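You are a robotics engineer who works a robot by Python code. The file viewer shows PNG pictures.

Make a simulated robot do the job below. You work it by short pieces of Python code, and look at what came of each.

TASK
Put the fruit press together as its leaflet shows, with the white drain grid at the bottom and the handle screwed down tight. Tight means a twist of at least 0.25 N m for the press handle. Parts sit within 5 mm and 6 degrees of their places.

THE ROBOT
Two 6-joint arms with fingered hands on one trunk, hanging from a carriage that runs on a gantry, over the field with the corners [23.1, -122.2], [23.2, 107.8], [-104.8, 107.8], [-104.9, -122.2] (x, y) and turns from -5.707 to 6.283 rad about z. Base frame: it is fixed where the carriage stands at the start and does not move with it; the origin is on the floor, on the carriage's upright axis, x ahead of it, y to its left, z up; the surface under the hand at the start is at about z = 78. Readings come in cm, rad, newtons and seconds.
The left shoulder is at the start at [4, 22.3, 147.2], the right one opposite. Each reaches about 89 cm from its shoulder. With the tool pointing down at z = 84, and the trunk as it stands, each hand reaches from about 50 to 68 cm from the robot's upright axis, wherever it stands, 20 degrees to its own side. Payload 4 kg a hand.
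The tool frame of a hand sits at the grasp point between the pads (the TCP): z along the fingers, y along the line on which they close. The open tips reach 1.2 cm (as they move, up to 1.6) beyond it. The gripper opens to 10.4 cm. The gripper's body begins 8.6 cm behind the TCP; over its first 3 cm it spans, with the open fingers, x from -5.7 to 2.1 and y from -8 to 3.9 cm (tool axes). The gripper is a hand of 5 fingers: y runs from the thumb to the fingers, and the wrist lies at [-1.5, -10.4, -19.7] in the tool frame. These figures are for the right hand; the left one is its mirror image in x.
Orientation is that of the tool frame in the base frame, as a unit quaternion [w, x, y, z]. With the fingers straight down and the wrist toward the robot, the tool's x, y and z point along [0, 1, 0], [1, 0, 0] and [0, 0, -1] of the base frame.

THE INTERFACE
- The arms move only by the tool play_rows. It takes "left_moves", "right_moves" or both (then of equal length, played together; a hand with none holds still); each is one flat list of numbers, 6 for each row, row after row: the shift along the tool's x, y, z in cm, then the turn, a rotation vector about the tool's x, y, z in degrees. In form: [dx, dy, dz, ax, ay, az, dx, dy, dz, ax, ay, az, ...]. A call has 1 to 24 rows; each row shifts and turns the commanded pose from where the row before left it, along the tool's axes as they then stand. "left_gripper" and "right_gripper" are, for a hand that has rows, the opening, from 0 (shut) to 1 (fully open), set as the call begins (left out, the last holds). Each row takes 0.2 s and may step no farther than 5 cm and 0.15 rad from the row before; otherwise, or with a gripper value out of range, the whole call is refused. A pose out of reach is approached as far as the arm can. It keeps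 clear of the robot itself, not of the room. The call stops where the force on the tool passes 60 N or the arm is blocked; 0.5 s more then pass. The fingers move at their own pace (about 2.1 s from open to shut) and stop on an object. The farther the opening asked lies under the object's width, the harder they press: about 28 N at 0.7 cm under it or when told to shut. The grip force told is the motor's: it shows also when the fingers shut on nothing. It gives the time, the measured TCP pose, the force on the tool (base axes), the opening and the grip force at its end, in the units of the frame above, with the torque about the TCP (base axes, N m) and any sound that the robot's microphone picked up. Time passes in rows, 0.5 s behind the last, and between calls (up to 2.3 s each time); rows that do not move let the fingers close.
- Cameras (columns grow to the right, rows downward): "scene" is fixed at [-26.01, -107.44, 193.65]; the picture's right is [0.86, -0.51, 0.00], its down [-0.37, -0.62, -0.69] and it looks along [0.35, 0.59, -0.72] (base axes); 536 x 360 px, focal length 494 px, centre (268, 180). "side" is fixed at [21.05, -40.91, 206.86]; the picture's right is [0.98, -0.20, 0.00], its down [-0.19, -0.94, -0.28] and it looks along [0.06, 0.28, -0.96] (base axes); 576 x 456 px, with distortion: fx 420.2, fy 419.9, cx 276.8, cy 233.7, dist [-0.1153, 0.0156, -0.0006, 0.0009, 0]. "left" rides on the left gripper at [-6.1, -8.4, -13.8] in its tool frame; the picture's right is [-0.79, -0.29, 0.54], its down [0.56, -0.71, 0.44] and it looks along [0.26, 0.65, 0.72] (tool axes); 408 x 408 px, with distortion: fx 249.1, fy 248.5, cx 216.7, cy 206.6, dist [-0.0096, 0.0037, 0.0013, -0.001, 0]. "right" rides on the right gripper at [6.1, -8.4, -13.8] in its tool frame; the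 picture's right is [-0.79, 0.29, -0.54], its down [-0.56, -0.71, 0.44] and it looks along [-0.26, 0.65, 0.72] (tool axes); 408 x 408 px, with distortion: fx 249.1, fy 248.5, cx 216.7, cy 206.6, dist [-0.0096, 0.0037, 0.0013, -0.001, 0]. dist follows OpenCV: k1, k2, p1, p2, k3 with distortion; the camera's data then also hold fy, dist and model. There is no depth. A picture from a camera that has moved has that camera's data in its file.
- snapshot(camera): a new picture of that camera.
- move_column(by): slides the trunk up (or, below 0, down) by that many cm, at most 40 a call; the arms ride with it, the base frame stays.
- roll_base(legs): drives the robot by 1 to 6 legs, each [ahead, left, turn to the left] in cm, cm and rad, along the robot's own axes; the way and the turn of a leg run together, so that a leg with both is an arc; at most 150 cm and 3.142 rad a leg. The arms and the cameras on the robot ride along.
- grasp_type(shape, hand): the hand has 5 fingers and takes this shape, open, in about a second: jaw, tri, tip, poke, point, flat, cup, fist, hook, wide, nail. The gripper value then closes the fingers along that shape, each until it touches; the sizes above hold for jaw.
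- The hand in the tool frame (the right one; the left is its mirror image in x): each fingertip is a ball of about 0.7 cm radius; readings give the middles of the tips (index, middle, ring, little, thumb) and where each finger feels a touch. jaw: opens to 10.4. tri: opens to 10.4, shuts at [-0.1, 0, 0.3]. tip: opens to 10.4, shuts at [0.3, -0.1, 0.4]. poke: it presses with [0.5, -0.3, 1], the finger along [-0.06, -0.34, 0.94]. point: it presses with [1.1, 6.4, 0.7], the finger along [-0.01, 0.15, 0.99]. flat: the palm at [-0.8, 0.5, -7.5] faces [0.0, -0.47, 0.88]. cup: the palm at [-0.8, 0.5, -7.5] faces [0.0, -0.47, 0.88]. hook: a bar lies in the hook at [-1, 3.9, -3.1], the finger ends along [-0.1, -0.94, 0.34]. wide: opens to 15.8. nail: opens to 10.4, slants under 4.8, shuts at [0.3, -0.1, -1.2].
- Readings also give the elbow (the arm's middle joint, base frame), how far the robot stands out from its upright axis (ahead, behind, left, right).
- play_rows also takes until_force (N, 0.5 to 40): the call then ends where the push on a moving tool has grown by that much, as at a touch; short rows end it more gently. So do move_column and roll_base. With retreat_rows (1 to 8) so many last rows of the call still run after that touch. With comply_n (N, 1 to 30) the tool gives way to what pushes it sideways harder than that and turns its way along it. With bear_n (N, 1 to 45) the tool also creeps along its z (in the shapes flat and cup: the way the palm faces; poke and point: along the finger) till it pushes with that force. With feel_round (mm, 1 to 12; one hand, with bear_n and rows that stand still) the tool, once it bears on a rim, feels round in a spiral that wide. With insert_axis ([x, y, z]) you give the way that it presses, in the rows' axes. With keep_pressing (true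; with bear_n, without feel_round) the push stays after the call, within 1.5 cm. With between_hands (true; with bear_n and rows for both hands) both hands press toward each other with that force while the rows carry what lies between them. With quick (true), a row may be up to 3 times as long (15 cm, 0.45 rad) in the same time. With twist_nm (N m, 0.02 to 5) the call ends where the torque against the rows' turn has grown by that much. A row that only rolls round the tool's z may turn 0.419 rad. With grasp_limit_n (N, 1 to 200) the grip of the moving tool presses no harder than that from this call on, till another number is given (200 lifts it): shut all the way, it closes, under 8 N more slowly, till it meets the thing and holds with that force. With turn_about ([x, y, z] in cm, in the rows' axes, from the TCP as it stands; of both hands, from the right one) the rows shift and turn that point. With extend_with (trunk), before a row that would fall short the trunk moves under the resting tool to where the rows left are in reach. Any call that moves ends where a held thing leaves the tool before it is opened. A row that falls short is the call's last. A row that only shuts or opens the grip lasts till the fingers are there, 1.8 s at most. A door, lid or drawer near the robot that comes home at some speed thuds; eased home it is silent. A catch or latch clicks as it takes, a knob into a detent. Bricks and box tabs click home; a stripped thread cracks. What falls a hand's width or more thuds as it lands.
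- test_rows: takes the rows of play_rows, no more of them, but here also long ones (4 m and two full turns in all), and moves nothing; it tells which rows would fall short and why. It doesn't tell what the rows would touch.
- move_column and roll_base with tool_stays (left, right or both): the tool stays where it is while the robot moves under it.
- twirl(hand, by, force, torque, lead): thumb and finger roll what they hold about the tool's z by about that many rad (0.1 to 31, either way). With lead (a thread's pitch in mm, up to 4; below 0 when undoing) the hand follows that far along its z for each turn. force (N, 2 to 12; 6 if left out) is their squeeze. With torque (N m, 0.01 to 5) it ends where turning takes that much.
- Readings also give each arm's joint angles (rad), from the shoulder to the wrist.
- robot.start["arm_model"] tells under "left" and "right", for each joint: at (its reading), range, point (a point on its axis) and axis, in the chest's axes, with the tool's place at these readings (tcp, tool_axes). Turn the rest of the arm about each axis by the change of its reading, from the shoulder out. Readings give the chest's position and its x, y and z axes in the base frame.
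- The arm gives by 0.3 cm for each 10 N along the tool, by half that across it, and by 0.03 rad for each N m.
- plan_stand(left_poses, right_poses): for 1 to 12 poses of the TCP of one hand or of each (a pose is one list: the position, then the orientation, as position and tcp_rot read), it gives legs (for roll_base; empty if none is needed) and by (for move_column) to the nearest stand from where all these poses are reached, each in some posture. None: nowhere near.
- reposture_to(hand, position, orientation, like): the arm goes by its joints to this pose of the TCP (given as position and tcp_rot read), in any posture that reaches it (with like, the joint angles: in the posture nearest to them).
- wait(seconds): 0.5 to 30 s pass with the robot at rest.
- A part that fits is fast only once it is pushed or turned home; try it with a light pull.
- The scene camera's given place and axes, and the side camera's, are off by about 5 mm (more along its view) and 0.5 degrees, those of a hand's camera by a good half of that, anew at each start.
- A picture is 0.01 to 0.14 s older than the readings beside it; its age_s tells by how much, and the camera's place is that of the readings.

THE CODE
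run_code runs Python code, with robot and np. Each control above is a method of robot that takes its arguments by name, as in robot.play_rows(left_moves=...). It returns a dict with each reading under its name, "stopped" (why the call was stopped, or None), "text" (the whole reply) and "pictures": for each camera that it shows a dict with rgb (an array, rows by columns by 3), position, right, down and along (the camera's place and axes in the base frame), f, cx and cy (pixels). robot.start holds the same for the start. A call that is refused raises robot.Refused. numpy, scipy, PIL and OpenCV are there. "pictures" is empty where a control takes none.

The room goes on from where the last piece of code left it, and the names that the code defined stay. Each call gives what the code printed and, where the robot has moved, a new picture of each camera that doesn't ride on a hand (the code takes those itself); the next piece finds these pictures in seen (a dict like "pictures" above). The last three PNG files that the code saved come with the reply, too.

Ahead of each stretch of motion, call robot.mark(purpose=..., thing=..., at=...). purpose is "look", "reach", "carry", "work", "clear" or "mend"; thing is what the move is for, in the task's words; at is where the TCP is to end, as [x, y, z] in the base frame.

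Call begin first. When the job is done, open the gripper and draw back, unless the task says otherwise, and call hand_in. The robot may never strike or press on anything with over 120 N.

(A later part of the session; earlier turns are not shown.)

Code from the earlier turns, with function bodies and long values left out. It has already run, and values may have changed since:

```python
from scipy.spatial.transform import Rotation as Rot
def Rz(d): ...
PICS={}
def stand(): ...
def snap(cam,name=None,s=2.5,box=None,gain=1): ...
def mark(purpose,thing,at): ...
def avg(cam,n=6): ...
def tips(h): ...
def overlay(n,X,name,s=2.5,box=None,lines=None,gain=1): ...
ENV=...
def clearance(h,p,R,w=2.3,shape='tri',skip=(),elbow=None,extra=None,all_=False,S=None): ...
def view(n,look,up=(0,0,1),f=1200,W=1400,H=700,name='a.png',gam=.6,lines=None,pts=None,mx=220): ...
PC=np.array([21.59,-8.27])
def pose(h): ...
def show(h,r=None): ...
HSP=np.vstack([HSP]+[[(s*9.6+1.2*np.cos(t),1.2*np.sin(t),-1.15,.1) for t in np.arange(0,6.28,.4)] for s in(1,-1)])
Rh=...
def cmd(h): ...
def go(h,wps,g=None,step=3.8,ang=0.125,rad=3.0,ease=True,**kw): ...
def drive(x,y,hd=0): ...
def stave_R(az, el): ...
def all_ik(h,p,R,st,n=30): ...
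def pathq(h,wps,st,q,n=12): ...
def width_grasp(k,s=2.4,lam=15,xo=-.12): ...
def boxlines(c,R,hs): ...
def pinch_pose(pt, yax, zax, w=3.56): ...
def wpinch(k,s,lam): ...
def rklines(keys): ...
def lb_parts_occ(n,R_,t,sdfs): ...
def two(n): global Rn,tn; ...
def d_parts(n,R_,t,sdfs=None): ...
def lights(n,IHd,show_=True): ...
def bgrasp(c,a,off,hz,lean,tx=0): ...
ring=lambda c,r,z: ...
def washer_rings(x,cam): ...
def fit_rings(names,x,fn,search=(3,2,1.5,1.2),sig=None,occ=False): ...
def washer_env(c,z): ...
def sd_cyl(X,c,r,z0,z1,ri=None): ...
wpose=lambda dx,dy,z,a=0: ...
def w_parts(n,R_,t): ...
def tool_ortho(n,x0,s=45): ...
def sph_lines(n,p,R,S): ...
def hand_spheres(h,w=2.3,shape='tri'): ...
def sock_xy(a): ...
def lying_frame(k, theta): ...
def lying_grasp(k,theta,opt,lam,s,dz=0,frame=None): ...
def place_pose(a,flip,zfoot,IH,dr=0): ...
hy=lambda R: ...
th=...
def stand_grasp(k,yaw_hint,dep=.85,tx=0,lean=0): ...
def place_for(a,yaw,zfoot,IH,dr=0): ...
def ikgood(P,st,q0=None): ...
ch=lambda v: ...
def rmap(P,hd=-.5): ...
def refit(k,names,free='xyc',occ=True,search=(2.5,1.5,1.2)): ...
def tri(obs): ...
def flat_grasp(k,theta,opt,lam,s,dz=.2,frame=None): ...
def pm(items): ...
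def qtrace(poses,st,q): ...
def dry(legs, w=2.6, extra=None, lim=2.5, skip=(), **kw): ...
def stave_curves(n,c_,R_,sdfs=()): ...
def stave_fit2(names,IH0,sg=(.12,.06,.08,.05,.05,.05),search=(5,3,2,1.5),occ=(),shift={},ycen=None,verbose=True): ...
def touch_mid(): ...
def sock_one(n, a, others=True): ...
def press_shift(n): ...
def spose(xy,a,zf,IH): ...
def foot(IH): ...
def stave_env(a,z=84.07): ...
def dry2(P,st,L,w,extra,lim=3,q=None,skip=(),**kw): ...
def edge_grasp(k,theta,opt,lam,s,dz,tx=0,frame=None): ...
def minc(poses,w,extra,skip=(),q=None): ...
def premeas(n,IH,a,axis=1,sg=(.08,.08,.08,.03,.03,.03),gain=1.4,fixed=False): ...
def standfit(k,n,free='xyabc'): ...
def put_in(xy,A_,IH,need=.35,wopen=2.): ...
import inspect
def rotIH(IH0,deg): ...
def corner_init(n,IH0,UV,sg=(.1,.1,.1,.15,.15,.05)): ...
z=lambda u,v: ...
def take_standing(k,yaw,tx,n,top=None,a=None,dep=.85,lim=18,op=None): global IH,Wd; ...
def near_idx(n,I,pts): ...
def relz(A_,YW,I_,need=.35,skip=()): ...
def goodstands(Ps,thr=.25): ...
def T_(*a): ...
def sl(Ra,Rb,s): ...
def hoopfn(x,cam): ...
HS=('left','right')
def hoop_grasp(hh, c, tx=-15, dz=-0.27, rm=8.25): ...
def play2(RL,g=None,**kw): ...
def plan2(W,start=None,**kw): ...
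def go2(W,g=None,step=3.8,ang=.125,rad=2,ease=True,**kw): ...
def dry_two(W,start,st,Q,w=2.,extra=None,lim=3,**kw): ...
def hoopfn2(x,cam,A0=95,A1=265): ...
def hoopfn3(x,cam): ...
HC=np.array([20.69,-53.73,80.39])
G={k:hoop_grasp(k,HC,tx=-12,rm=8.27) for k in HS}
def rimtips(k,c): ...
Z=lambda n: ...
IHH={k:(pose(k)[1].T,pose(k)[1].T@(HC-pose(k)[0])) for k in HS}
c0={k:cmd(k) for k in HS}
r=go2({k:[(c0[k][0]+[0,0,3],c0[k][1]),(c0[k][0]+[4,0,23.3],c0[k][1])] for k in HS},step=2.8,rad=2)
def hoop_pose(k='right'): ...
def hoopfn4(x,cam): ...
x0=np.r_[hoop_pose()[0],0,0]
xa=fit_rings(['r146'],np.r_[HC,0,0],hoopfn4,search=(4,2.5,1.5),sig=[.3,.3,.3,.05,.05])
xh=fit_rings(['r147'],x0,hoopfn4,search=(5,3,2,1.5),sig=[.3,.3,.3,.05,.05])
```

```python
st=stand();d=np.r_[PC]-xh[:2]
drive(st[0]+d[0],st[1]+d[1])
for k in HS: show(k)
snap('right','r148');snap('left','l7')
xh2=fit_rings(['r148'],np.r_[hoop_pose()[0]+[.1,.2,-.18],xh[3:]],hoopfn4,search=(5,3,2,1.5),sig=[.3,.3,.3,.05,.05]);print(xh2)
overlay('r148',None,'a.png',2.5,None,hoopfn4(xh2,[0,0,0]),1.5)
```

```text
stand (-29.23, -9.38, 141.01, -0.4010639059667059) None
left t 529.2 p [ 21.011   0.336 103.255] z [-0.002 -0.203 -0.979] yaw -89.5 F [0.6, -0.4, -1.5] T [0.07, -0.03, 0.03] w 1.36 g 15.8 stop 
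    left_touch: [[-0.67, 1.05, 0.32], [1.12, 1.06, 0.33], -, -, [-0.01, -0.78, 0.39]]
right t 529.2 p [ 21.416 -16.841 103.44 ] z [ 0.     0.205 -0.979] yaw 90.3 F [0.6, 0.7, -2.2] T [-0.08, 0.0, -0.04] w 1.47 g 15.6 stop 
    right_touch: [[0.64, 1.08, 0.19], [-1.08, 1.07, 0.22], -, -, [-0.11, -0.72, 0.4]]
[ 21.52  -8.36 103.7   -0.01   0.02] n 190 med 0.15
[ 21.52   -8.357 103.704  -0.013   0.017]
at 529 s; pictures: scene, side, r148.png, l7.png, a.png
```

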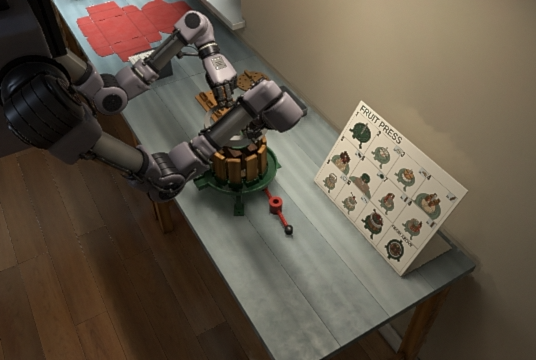

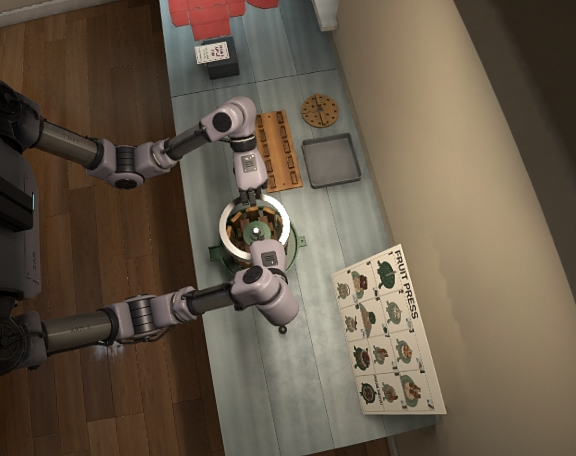

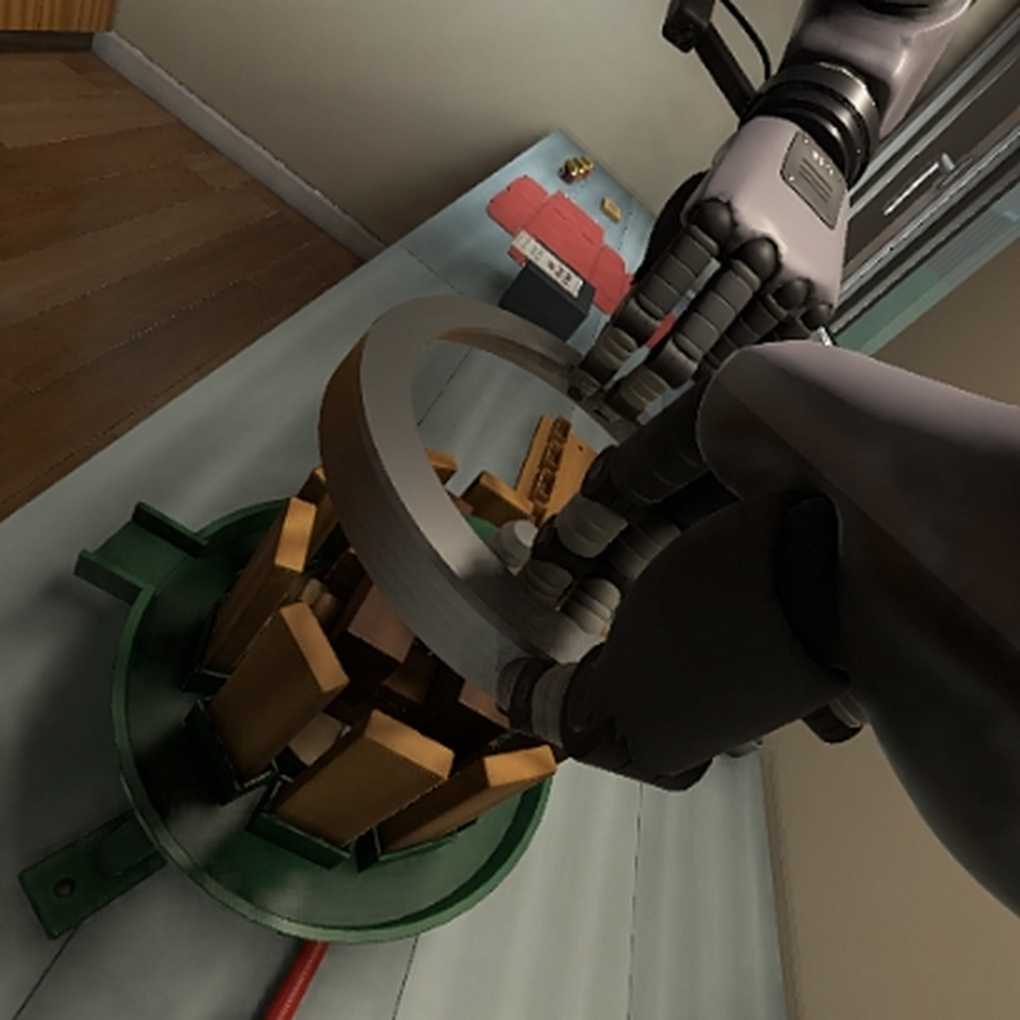

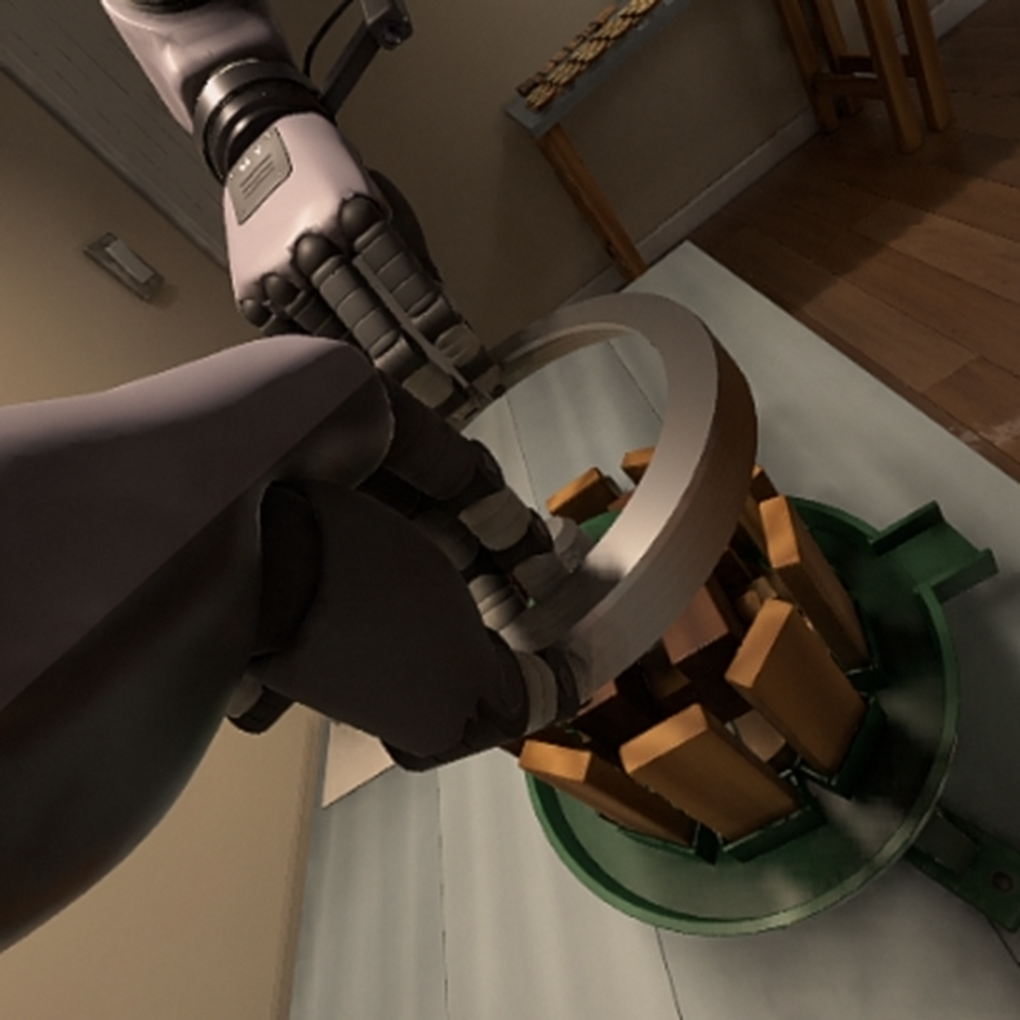

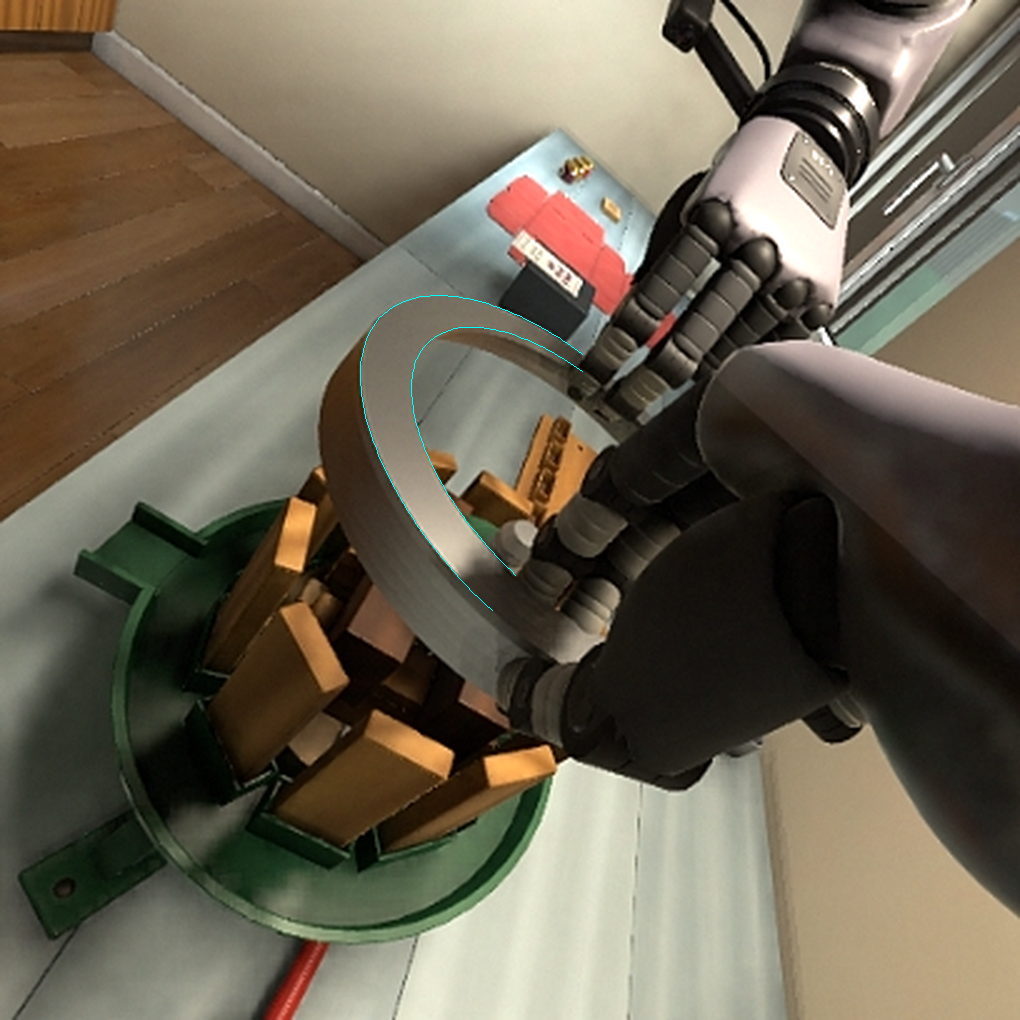

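```python
def move_hoop(x,tgts,**kw):
    # x: the hoop as measured (centre, tilt); tgts: centres of its top face, level
    Q=Rot.from_rotvec([-x[3],-x[4],0]).as_matrix();W={}
    for k in HS:
        p,R=cmd(k);W[k]=[(np.array(t,float)+Q@(p-x[:3]),Q@R) for t in tgts]
    return go2(W,**kw)
r=move_hoop(xh2*[1,1,1,.8,1],[np.r_[PC,97.9]],step=1.6)
snap('right','r149');snap('left','l8');PICS['SDh3']=avg('side',10)
xh3=fit_rings(['r149'],np.r_[PC,97.9,0,0],hoopfn4,search=(4,2.5,1.5),sig=[.3,.3,.3,.05,.05]);print(xh3)
xh4=fit_rings(['r149','SDh3'],xh3,hoopfn4,search=(2.5,1.5,1.2),sig=[.3,.3,.3,.05,.05]);print(xh4)
xh5=fit_rings(['SDh3'],xh4,hoopfn4,search=(2.5,1.5,1.2),sig=[.3,.3,.002,.0005,.0005]);print(xh5)
def topsfn(x,cam,AS=18+36*np.arange(10)):
    o=[];s=np.linspace(-1,1,9)[:,None]
    for a in AS:
        c=np.r_[x[:2]+x[3]*Rz(a)[:2,0],x[2]];Q=Rz(a+90)
        o+=[c+Q[:,1]*sy*x[4]+s*Q[:,0]*1.4 for sy in(-1,1)]+[c+Q[:,0]*sx*x[5]+s[2:-2]*Q[:,1]*.5 for sx in(-1,1)]
    return o
xs=fit_rings(['SDh2'],np.r_[PC,95.05,7.9,.56,1.76],topsfn,search=(2.5,1.5),sig=[1,1,.001,1,1,1]);print(xs)
xs2=fit_rings(['r148'],np.r_[PC,95.05,7.9,.56,1.76],lambda x,c:topsfn(x,c,(198,234,270,306)),search=(3,2,1.5),sig=[1,1,.2,.02,.1,.1]);print(xs2)
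overlay('r149',None,'a.png',2.5,None,hoopfn4(xh4,[0,0,0])+topsfn(xs2,0),1.5)
view('SDh3',np.r_[PC,96],up=(1,0,0),f=5000,W=1000,H=1000,name='c.png',lines=hoopfn4(xh4,[0,0,200]),gam=1,mx=255)
```

```text
n 6 err 0.01 margin 0.10 maxstep 0.03 min|q5| 1.81 elbow 1.58 q [ 0.387 -0.056  0.     1.575  0.816 -1.809 -1.275]
n 6 err 0.01 margin 0.09 maxstep 0.03 min|q5| 1.80 elbow 1.52 q [ 0.412 -0.123  0.     1.524  0.774 -1.797 -1.306]
left t 530.7 p [21.145  0.267 97.605] z [ 0.017 -0.195 -0.981] yaw -89.6 F [0.1, 0.6, -2.0] T [0.07, -0.03, 0.0] w 1.36 g 16.1 stop 
    left_touch: [[-0.69, 1.13, 0.25], [1.02, 1.09, 0.29], -, -, [0.01, -0.81, 0.41]]
   meas-cmd [ 0.06 -0.16  0.07] [-0.14 -0.09  0.07]
right t 530.7 p [ 21.354 -16.492  97.562] z [ 0.016  0.216 -0.976] yaw 90.4 F [-0.1, 0.5, -2.4] T [-0.13, -0.02, -0.02] w 1.47 g 16.0 stop 
    right_touch: [[0.72, 1.08, 0.16], [-1.08, 1.07, 0.37], -, -, [-0.09, -0.75, 0.39]]
   meas-cmd [-0.14  0.26  0.01] [ 0.05  0.06 -0.  ]
[21.45 -8.02 97.91 -0.   -0.  ] n 217 med 0.13
[21.451 -8.023 97.909 -0.001 -0.004]
[21.46 -8.09 97.96 -0.   -0.01] n 462 med 0.11
[21.459 -8.094 97.959 -0.003 -0.005]
[21.46 -8.1  97.96 -0.   -0.01] n 246 med 0.10
[21.456 -8.102 97.959 -0.003 -0.005]
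[21.62 -8.22 95.05  7.88  0.57  1.77] n 284 med 0.11
[21.624 -8.224 95.05   7.882  0.573  1.77 ]
[21.73 -8.44 95.02  7.9   0.55  1.75] n 111 med 0.14
[21.727 -8.438 95.022  7.9    0.547  1.751]
at 531 s; pictures: scene, side, l8.png, a.png, c.png
```

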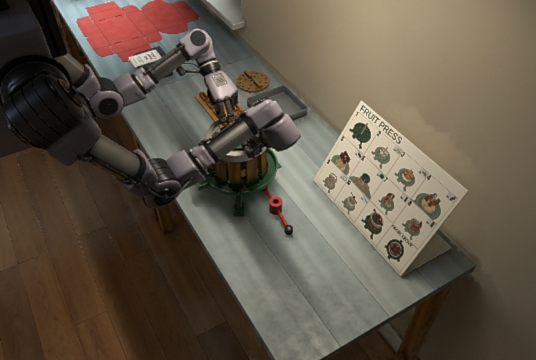

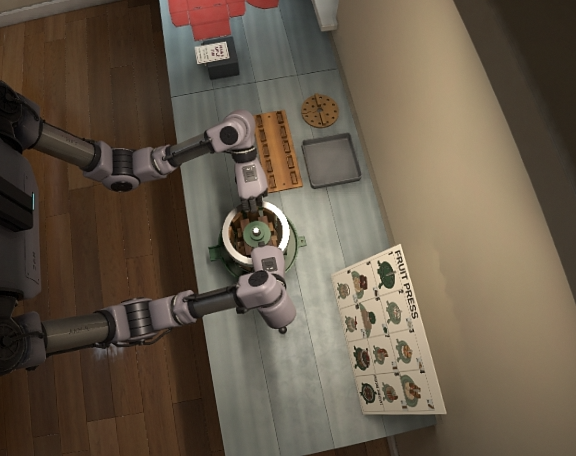

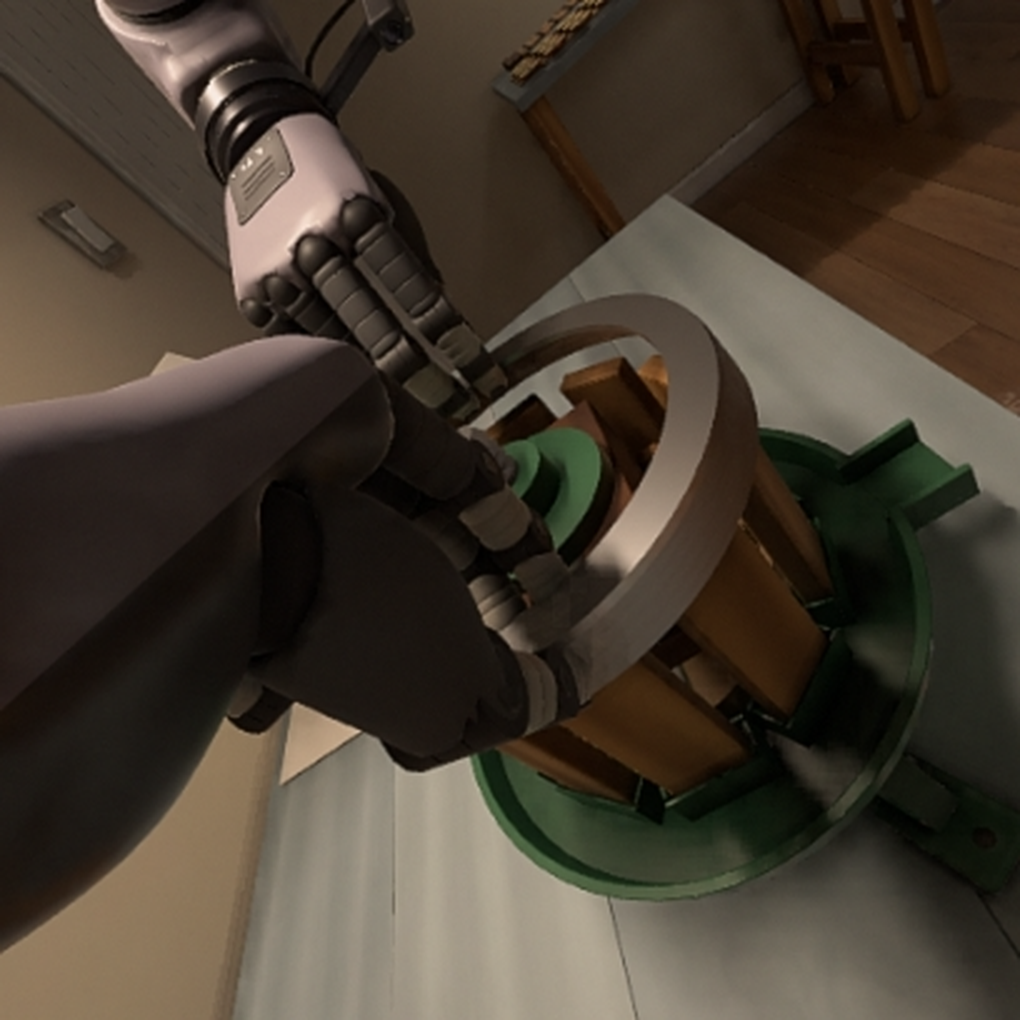

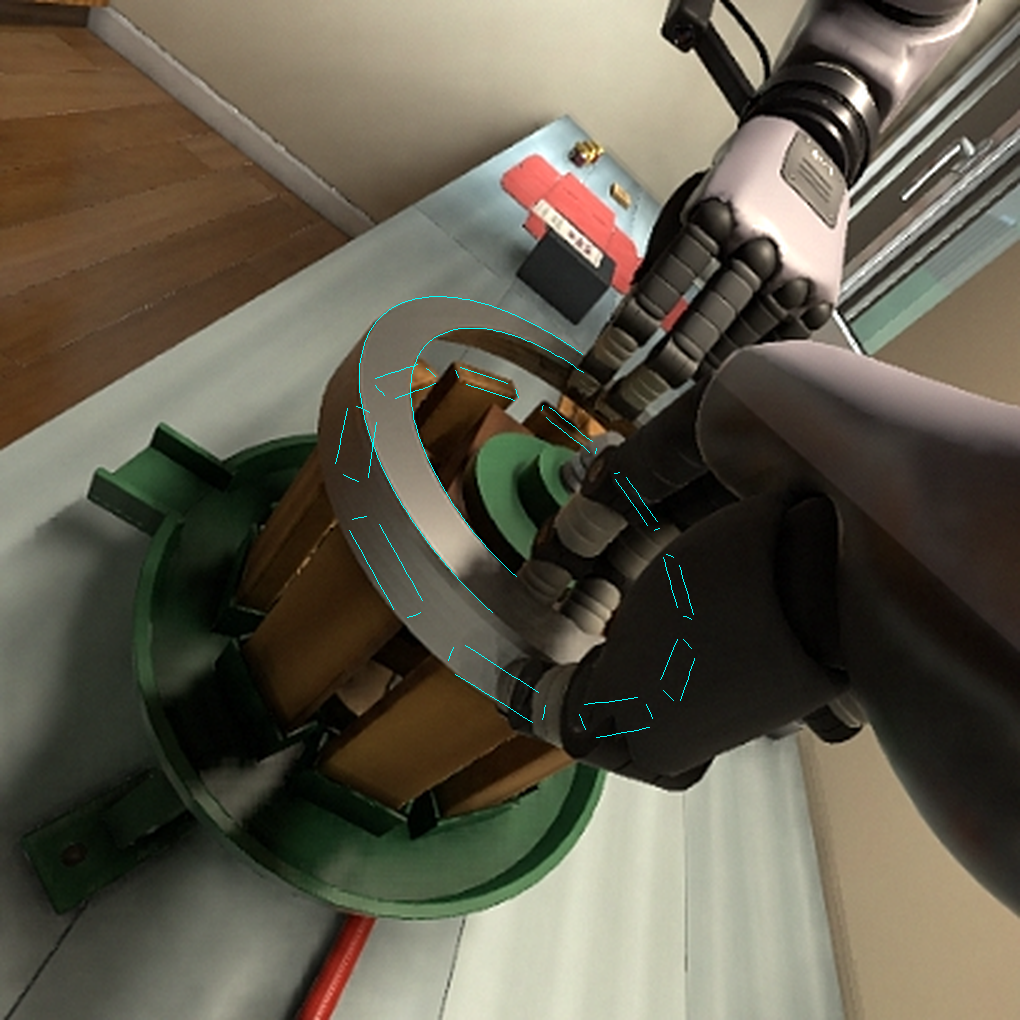

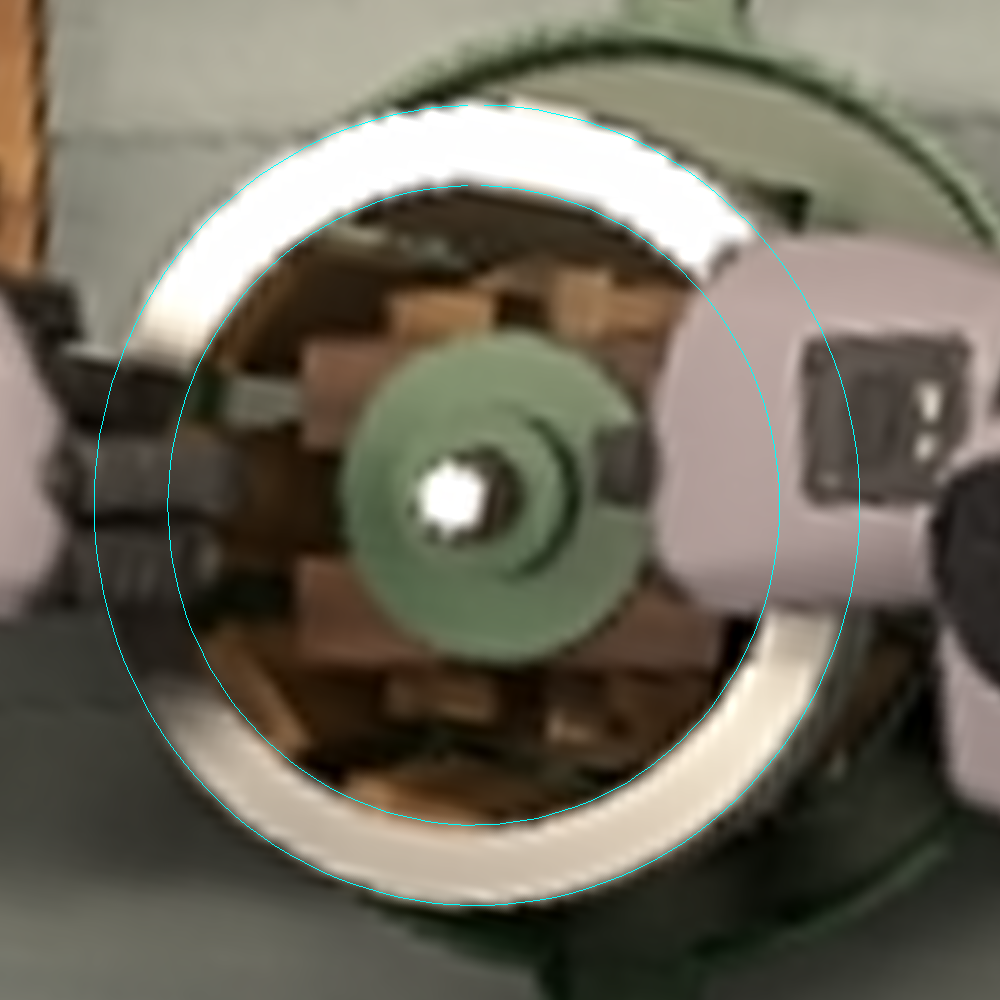

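```python
def shift2(ds,**kw): return go2({k:[(cmd(k)[0]+np.array(d,float),cmd(k)[1]) for d in ds] for k in HS},**kw)
def hoop_now(n,x0):
    snap('right',n);PICS['SD'+n]=avg('side',10)
    x=fit_rings([n,'SD'+n],x0,hoopfn4,search=(3,2,1.5,1.2),sig=[.3,.3,.3,.05,.05]);print('off the staves',x[:2]-xs[:2],'z',x[2],'tilt deg',np.degrees(x[3:]));return x
r=shift2([[.2,-.15,-.35]],step=.3,rad=0,ease=False)
xh6=hoop_now('r150',xh4+[.2,-.15,-.35,0,0])
```

```text
n 2 err 0.00 margin 0.20 maxstep 0.01 min|q5| 1.80 elbow 1.56 q [ 0.392 -0.062  0.     1.556  0.809 -1.798 -1.285]
n 2 err 0.00 margin 0.21 maxstep 0.01 min|q5| 1.79 elbow 1.51 q [ 0.415 -0.12   0.     1.507  0.775 -1.788 -1.315]
left t 531.9 p [21.428  0.191 97.219] z [ 0.018 -0.194 -0.981] yaw -89.7 F [-0.1, -0.2, -2.0] T [0.07, -0.01, 0.04] w 1.36 g 16.1 stop 
    left_touch: [[-0.61, 1.12, 0.36], [1.11, 1.14, 0.3], -, -, [-0.03, -0.83, 0.37]]
   meas-cmd [ 0.11 -0.01  0.  ] [-0.03 -0.14  0.  ]
right t 531.9 p [ 21.795 -16.84   97.152] z [ 0.018  0.213 -0.977] yaw 90.4 F [0.1, -1.3, -2.2] T [-0.09, 0.03, -0.02] w 1.47 g 16.1 stop 
    right_touch: [[0.66, 1.08, 0.33], [-1.17, 1.16, 0.32], -, -, [-0.09, -0.7, 0.37]]
   meas-cmd [ 0.17 -0.07 -0.05] [-0.13 -0.07 -0.06]
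[21.86 -8.22 97.37 -0.   -0.  ] n 457 med 0.23
off the staves [0.236 0.003] z 97.36995190988836 tilt deg [-0.136 -0.074]
at 532 s; pictures: scene, side, r150.png
```

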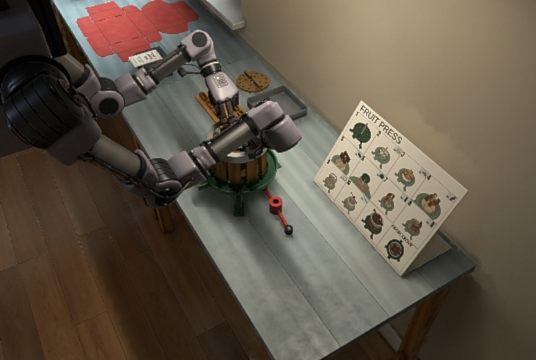

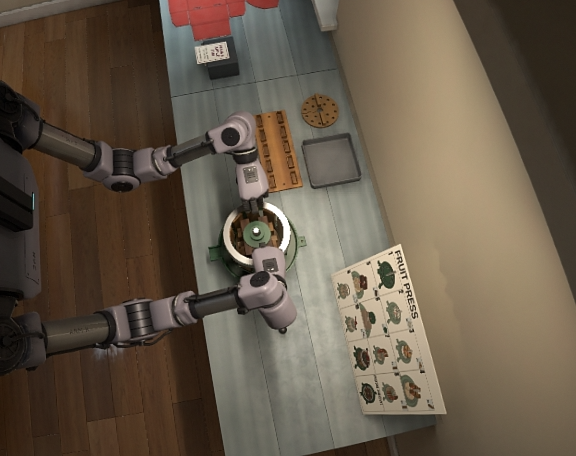

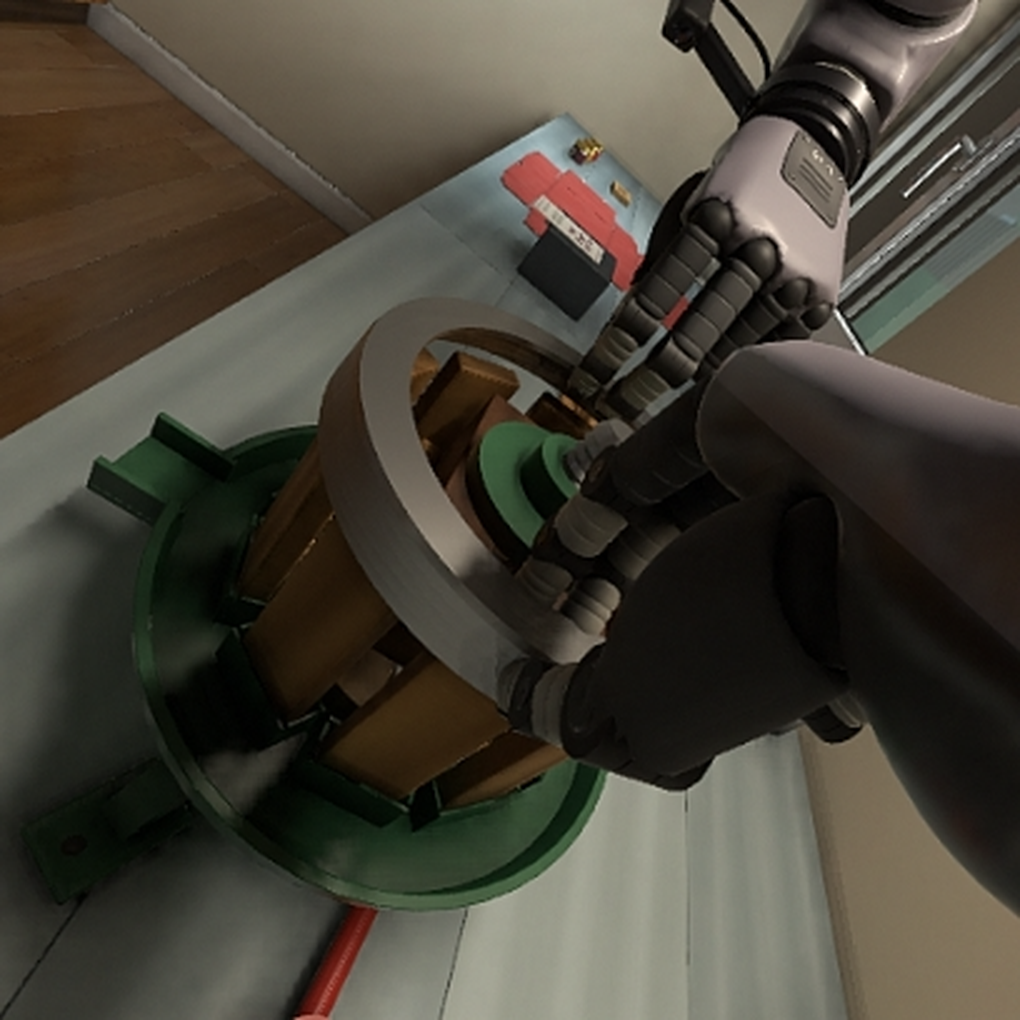

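```python
x_=fit_rings(['SDr150'],np.r_[xh6[:2],97.5,0,0],hoopfn4,search=(2.5,1.5,1.2),sig=[.3,.3,.002,.0005,.0005]);print(x_[:2]-xs[:2])
x_=fit_rings(['r150'],xh6,hoopfn4,search=(2.5,1.5,1.2),sig=[.3,.3,.3,.05,.05]);print(x_)
sh,_=sock_one('r150',250);print(sh)
sh,_=sock_one('r149',250);print(sh)
```

```text
[21.66 -8.24 97.5   0.   -0.  ] n 248 med 0.12
[ 0.04  -0.015]
[21.89 -8.23 97.38 -0.   -0.  ] n 221 med 0.11
[21.887 -8.233 97.384 -0.001 -0.003]
shift [ 0.347 -0.021 -0.04 ] deg [ 0.019 -0.007  0.01 ] n 148
[ 0.347 -0.021 -0.04 ]
shift [ 0.088  0.217 -0.048] deg [ 0.023 -0.006  0.018] n 144
[ 0.088  0.217 -0.048]
at 532 s; pictures: none, as the robot has not moved
```

```python
r=shift2([[0,0,-1.55]],step=.26,rad=0,ease=False,until_force=4)
xh7=hoop_now('r151',np.r_[xs[:2],pose('right')[0][2]+.28,0,0])
snap('left','l9')
```

```text
n 6 err 0.00 margin 0.22 maxstep 0.01 min|q5| 1.76 elbow 1.51 q [ 0.388 -0.06   0.     1.513  0.803 -1.764 -1.321]
n 6 err 0.00 margin 0.23 maxstep 0.01 min|q5| 1.75 elbow 1.46 q [ 0.412 -0.117  0.     1.462  0.77  -1.754 -1.35 ]
left t 533.6 p [21.387  0.234 95.705] z [ 0.018 -0.195 -0.981] yaw -89.6 F [0.1, -2.7, -2.5] T [0.07, -0.02, 0.0] w 1.35 g 16.3 stop 
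    left_touch: [[-0.68, 1.04, 0.32], [1.18, 1.06, 0.35], -, -, [0.03, -0.81, 0.37]]
   meas-cmd [0.03 0.04 0.04] [-0.09 -0.03  0.06]
right t 533.6 p [ 21.659 -16.774  95.689] z [ 0.016  0.214 -0.977] yaw 90.4 F [0.4, 2.0, -1.9] T [-0.12, 0.01, 0.0] w 1.48 g 15.9 stop 
    right_touch: [[0.75, 1.17, 0.29], [-1.11, 1.11, 0.28], -, -, [-0.09, -0.77, 0.45]]
   meas-cmd [-0.02  0.02  0.05] [-0.05  0.06 -0.07]
[21.75 -8.24 95.96 -0.01 -0.  ] n 458 med 0.10
off the staves [ 0.13  -0.016] z 95.9644646721278 tilt deg [-0.306 -0.014]
at 534 s; pictures: scene, side, r151.png, l9.png
```

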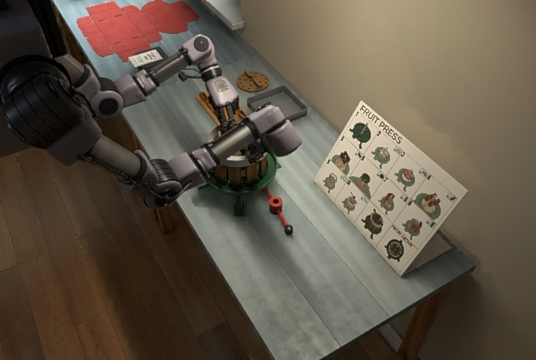

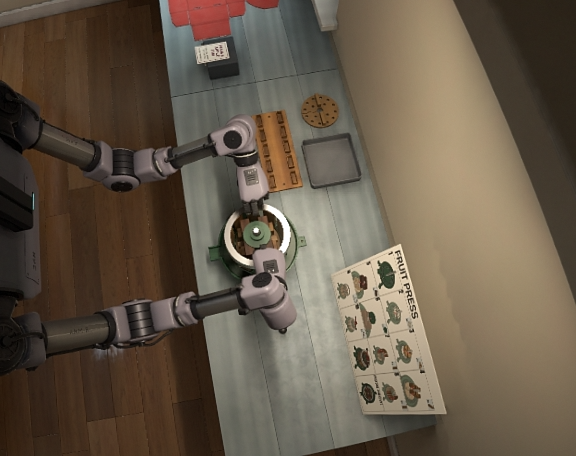

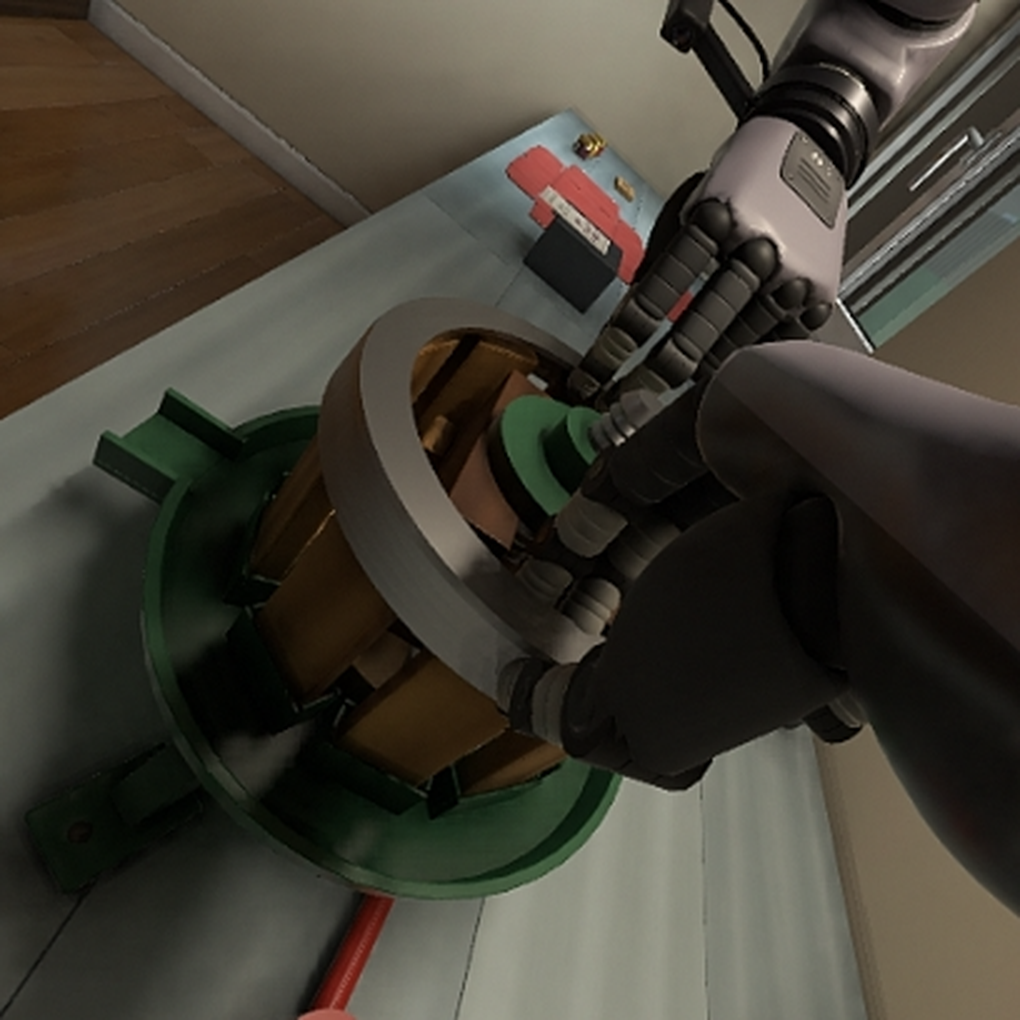

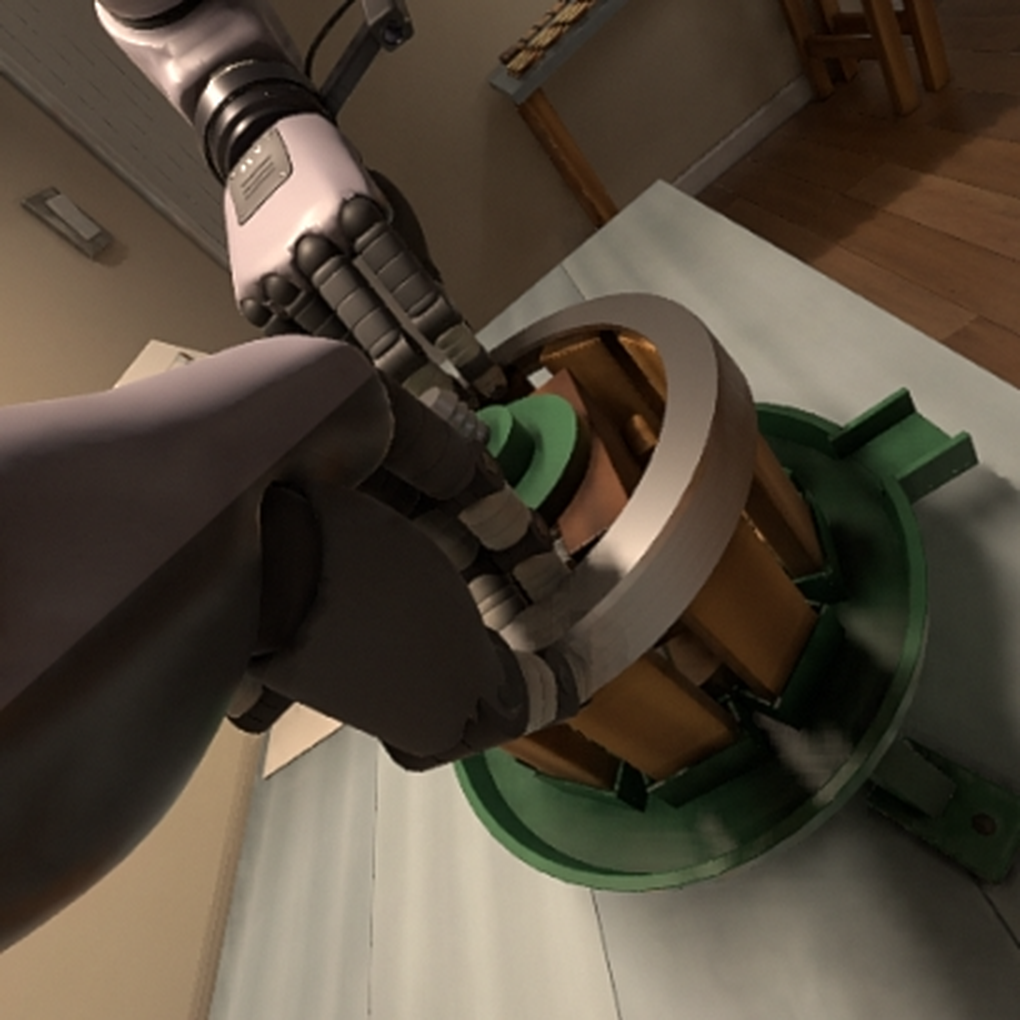

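```python
r=shift2([[0,0,-.65]],step=.22,rad=0,ease=False,until_force=3)
print(r['text'][:300])
for k in HS: print(k,clearance(k,*pose(k),w=2.9,all_=.8))
```

```text
n 3 err 0.00 margin 0.25 maxstep 0.01 min|q5| 1.75 elbow 1.50 q [ 0.386 -0.059  0.     1.495  0.802 -1.75  -1.335]
n 3 err 0.00 margin 0.26 maxstep 0.01 min|q5| 1.74 elbow 1.44 q [ 0.41  -0.116  0.     1.444  0.768 -1.74  -1.363]
left t 534.7 p [21.389  0.082 95.151] z [ 0.018 -0.196 -0.98 ] yaw -89.7 F [-0.1, -1.7, -1.6] T [0.1, -0.04, -0.01] w 1.35 g 16.1 stop 
    left_touch: [[-0.72, 0.99, 0.3], [1.17, 1.11, 0.33], -, -, [0.05, -0.76, 0.42]]
   meas-cmd [ 0.02 -0.12  0.12] [-0.11 -0.08 -0.07]
right t 534.7 p [ 21.634 -16.816  95.107] z [ 0.016  0.216 -0.976] yaw 90.6 F [-0.6, 1.5, -1.3] T [-0.07, 0.02, 0.01] w 1.48 g 15.4 stop 
    right_touch: [[0.69, 1.17, 0.34], [-1.1, 1.0, 0.28], -, -, [0.04, -0.82, 0.42]]
   meas-cmd [-0.04 -0.03  0.1 ] [0.1  0.02 0.15]
time_s: 534.7
left_position: [21.52, 0.09, 95.1]
left_tcp_rot: [0.099, 0.995, 0.003, 0.01]
left_contact_force: [-0.1, -1.7, -1.6]
left_torque: [0.1, -0.04, -0.01]
left_width: 1.35
left_gripper_force: 16.1
left_shape: tri
left_fingertips: [[-0.58, 1.51, 0.41], [0.97, 1.62, 0.4], [2.68, -0.36, -6.64],
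left {'DE': (0.43, 4), 'DW': (0.25, 0), 'washer': (0.35, 5), 's90': (0.39, 4)}
right {'DE': (0.43, 4), 'DW': (0.61, 0), 'washer': (0.57, 5), 's270': (0.2, 0)}
at 535 s; pictures: scene, side
```

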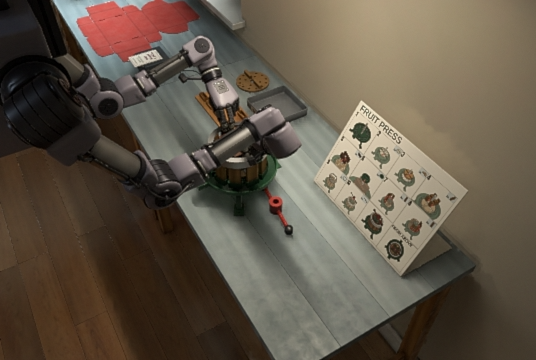

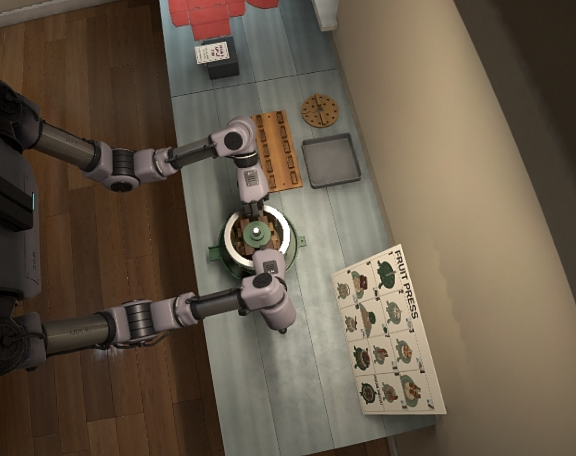

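```python
mark('clear','hoop',pose('right')[0]+[0,-3,6])
r=play2(Z(1),g=.27)
ENV['hoop']=lambda X:np.minimum(sd_cyl(X,PC,9.2,95.05,95.38,7.35),sd_cyl(X,PC,9.2,93.05,95.38,8.9))
xh8=hoop_now('r152',np.r_[xs[:2],95.38,0,0])
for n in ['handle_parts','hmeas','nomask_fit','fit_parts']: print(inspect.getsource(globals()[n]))
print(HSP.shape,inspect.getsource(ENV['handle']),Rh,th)
```

```text
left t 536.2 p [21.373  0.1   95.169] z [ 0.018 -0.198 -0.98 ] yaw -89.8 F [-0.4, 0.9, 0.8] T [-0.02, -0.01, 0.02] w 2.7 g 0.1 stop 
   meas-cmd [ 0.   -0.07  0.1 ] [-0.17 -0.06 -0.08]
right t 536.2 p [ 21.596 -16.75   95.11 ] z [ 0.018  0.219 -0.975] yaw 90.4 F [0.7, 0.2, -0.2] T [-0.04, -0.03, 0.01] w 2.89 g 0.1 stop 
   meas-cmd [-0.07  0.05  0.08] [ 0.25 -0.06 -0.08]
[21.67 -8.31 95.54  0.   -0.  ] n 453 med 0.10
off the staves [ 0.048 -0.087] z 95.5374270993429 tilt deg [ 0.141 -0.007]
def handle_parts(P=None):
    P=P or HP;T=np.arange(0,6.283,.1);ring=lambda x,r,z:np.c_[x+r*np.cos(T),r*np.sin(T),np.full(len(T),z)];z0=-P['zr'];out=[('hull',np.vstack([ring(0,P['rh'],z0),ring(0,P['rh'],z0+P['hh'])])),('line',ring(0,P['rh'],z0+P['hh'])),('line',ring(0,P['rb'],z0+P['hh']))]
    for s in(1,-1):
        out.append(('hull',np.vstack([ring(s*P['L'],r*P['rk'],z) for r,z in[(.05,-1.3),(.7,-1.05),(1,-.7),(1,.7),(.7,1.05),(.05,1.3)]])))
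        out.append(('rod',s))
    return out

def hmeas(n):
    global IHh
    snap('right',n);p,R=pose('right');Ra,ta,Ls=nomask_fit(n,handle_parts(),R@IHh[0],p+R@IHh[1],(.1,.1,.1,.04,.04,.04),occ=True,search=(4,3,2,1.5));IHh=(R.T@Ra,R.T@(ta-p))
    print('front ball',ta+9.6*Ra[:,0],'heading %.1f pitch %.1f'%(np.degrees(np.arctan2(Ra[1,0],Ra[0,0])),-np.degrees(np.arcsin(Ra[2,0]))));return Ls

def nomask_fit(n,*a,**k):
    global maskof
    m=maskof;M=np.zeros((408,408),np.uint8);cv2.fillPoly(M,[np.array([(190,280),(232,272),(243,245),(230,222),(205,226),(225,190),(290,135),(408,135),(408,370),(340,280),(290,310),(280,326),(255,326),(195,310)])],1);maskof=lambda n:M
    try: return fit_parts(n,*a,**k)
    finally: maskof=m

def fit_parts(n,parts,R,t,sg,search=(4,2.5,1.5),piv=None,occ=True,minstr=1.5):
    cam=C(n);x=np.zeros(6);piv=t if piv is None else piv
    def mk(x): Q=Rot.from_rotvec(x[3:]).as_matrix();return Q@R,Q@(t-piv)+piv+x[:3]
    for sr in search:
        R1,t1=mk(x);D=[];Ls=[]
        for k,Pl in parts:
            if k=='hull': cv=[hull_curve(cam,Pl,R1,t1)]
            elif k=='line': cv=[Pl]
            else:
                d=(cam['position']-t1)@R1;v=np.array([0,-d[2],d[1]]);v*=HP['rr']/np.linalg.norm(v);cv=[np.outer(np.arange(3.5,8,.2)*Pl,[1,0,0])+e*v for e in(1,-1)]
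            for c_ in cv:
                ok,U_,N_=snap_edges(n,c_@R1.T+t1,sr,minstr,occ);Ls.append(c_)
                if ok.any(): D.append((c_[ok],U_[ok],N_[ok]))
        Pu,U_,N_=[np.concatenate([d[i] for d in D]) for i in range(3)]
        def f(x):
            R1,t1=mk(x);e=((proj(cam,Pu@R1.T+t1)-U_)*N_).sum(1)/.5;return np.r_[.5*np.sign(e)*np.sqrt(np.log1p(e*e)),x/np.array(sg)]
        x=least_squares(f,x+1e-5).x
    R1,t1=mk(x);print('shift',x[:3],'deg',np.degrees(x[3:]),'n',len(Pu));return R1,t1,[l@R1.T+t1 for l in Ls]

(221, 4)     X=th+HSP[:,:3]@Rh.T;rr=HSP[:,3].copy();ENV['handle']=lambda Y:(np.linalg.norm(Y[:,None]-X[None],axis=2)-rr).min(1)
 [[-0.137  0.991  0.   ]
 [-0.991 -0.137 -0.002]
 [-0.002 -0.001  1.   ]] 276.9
at 536 s; pictures: scene, side, r152.png
```

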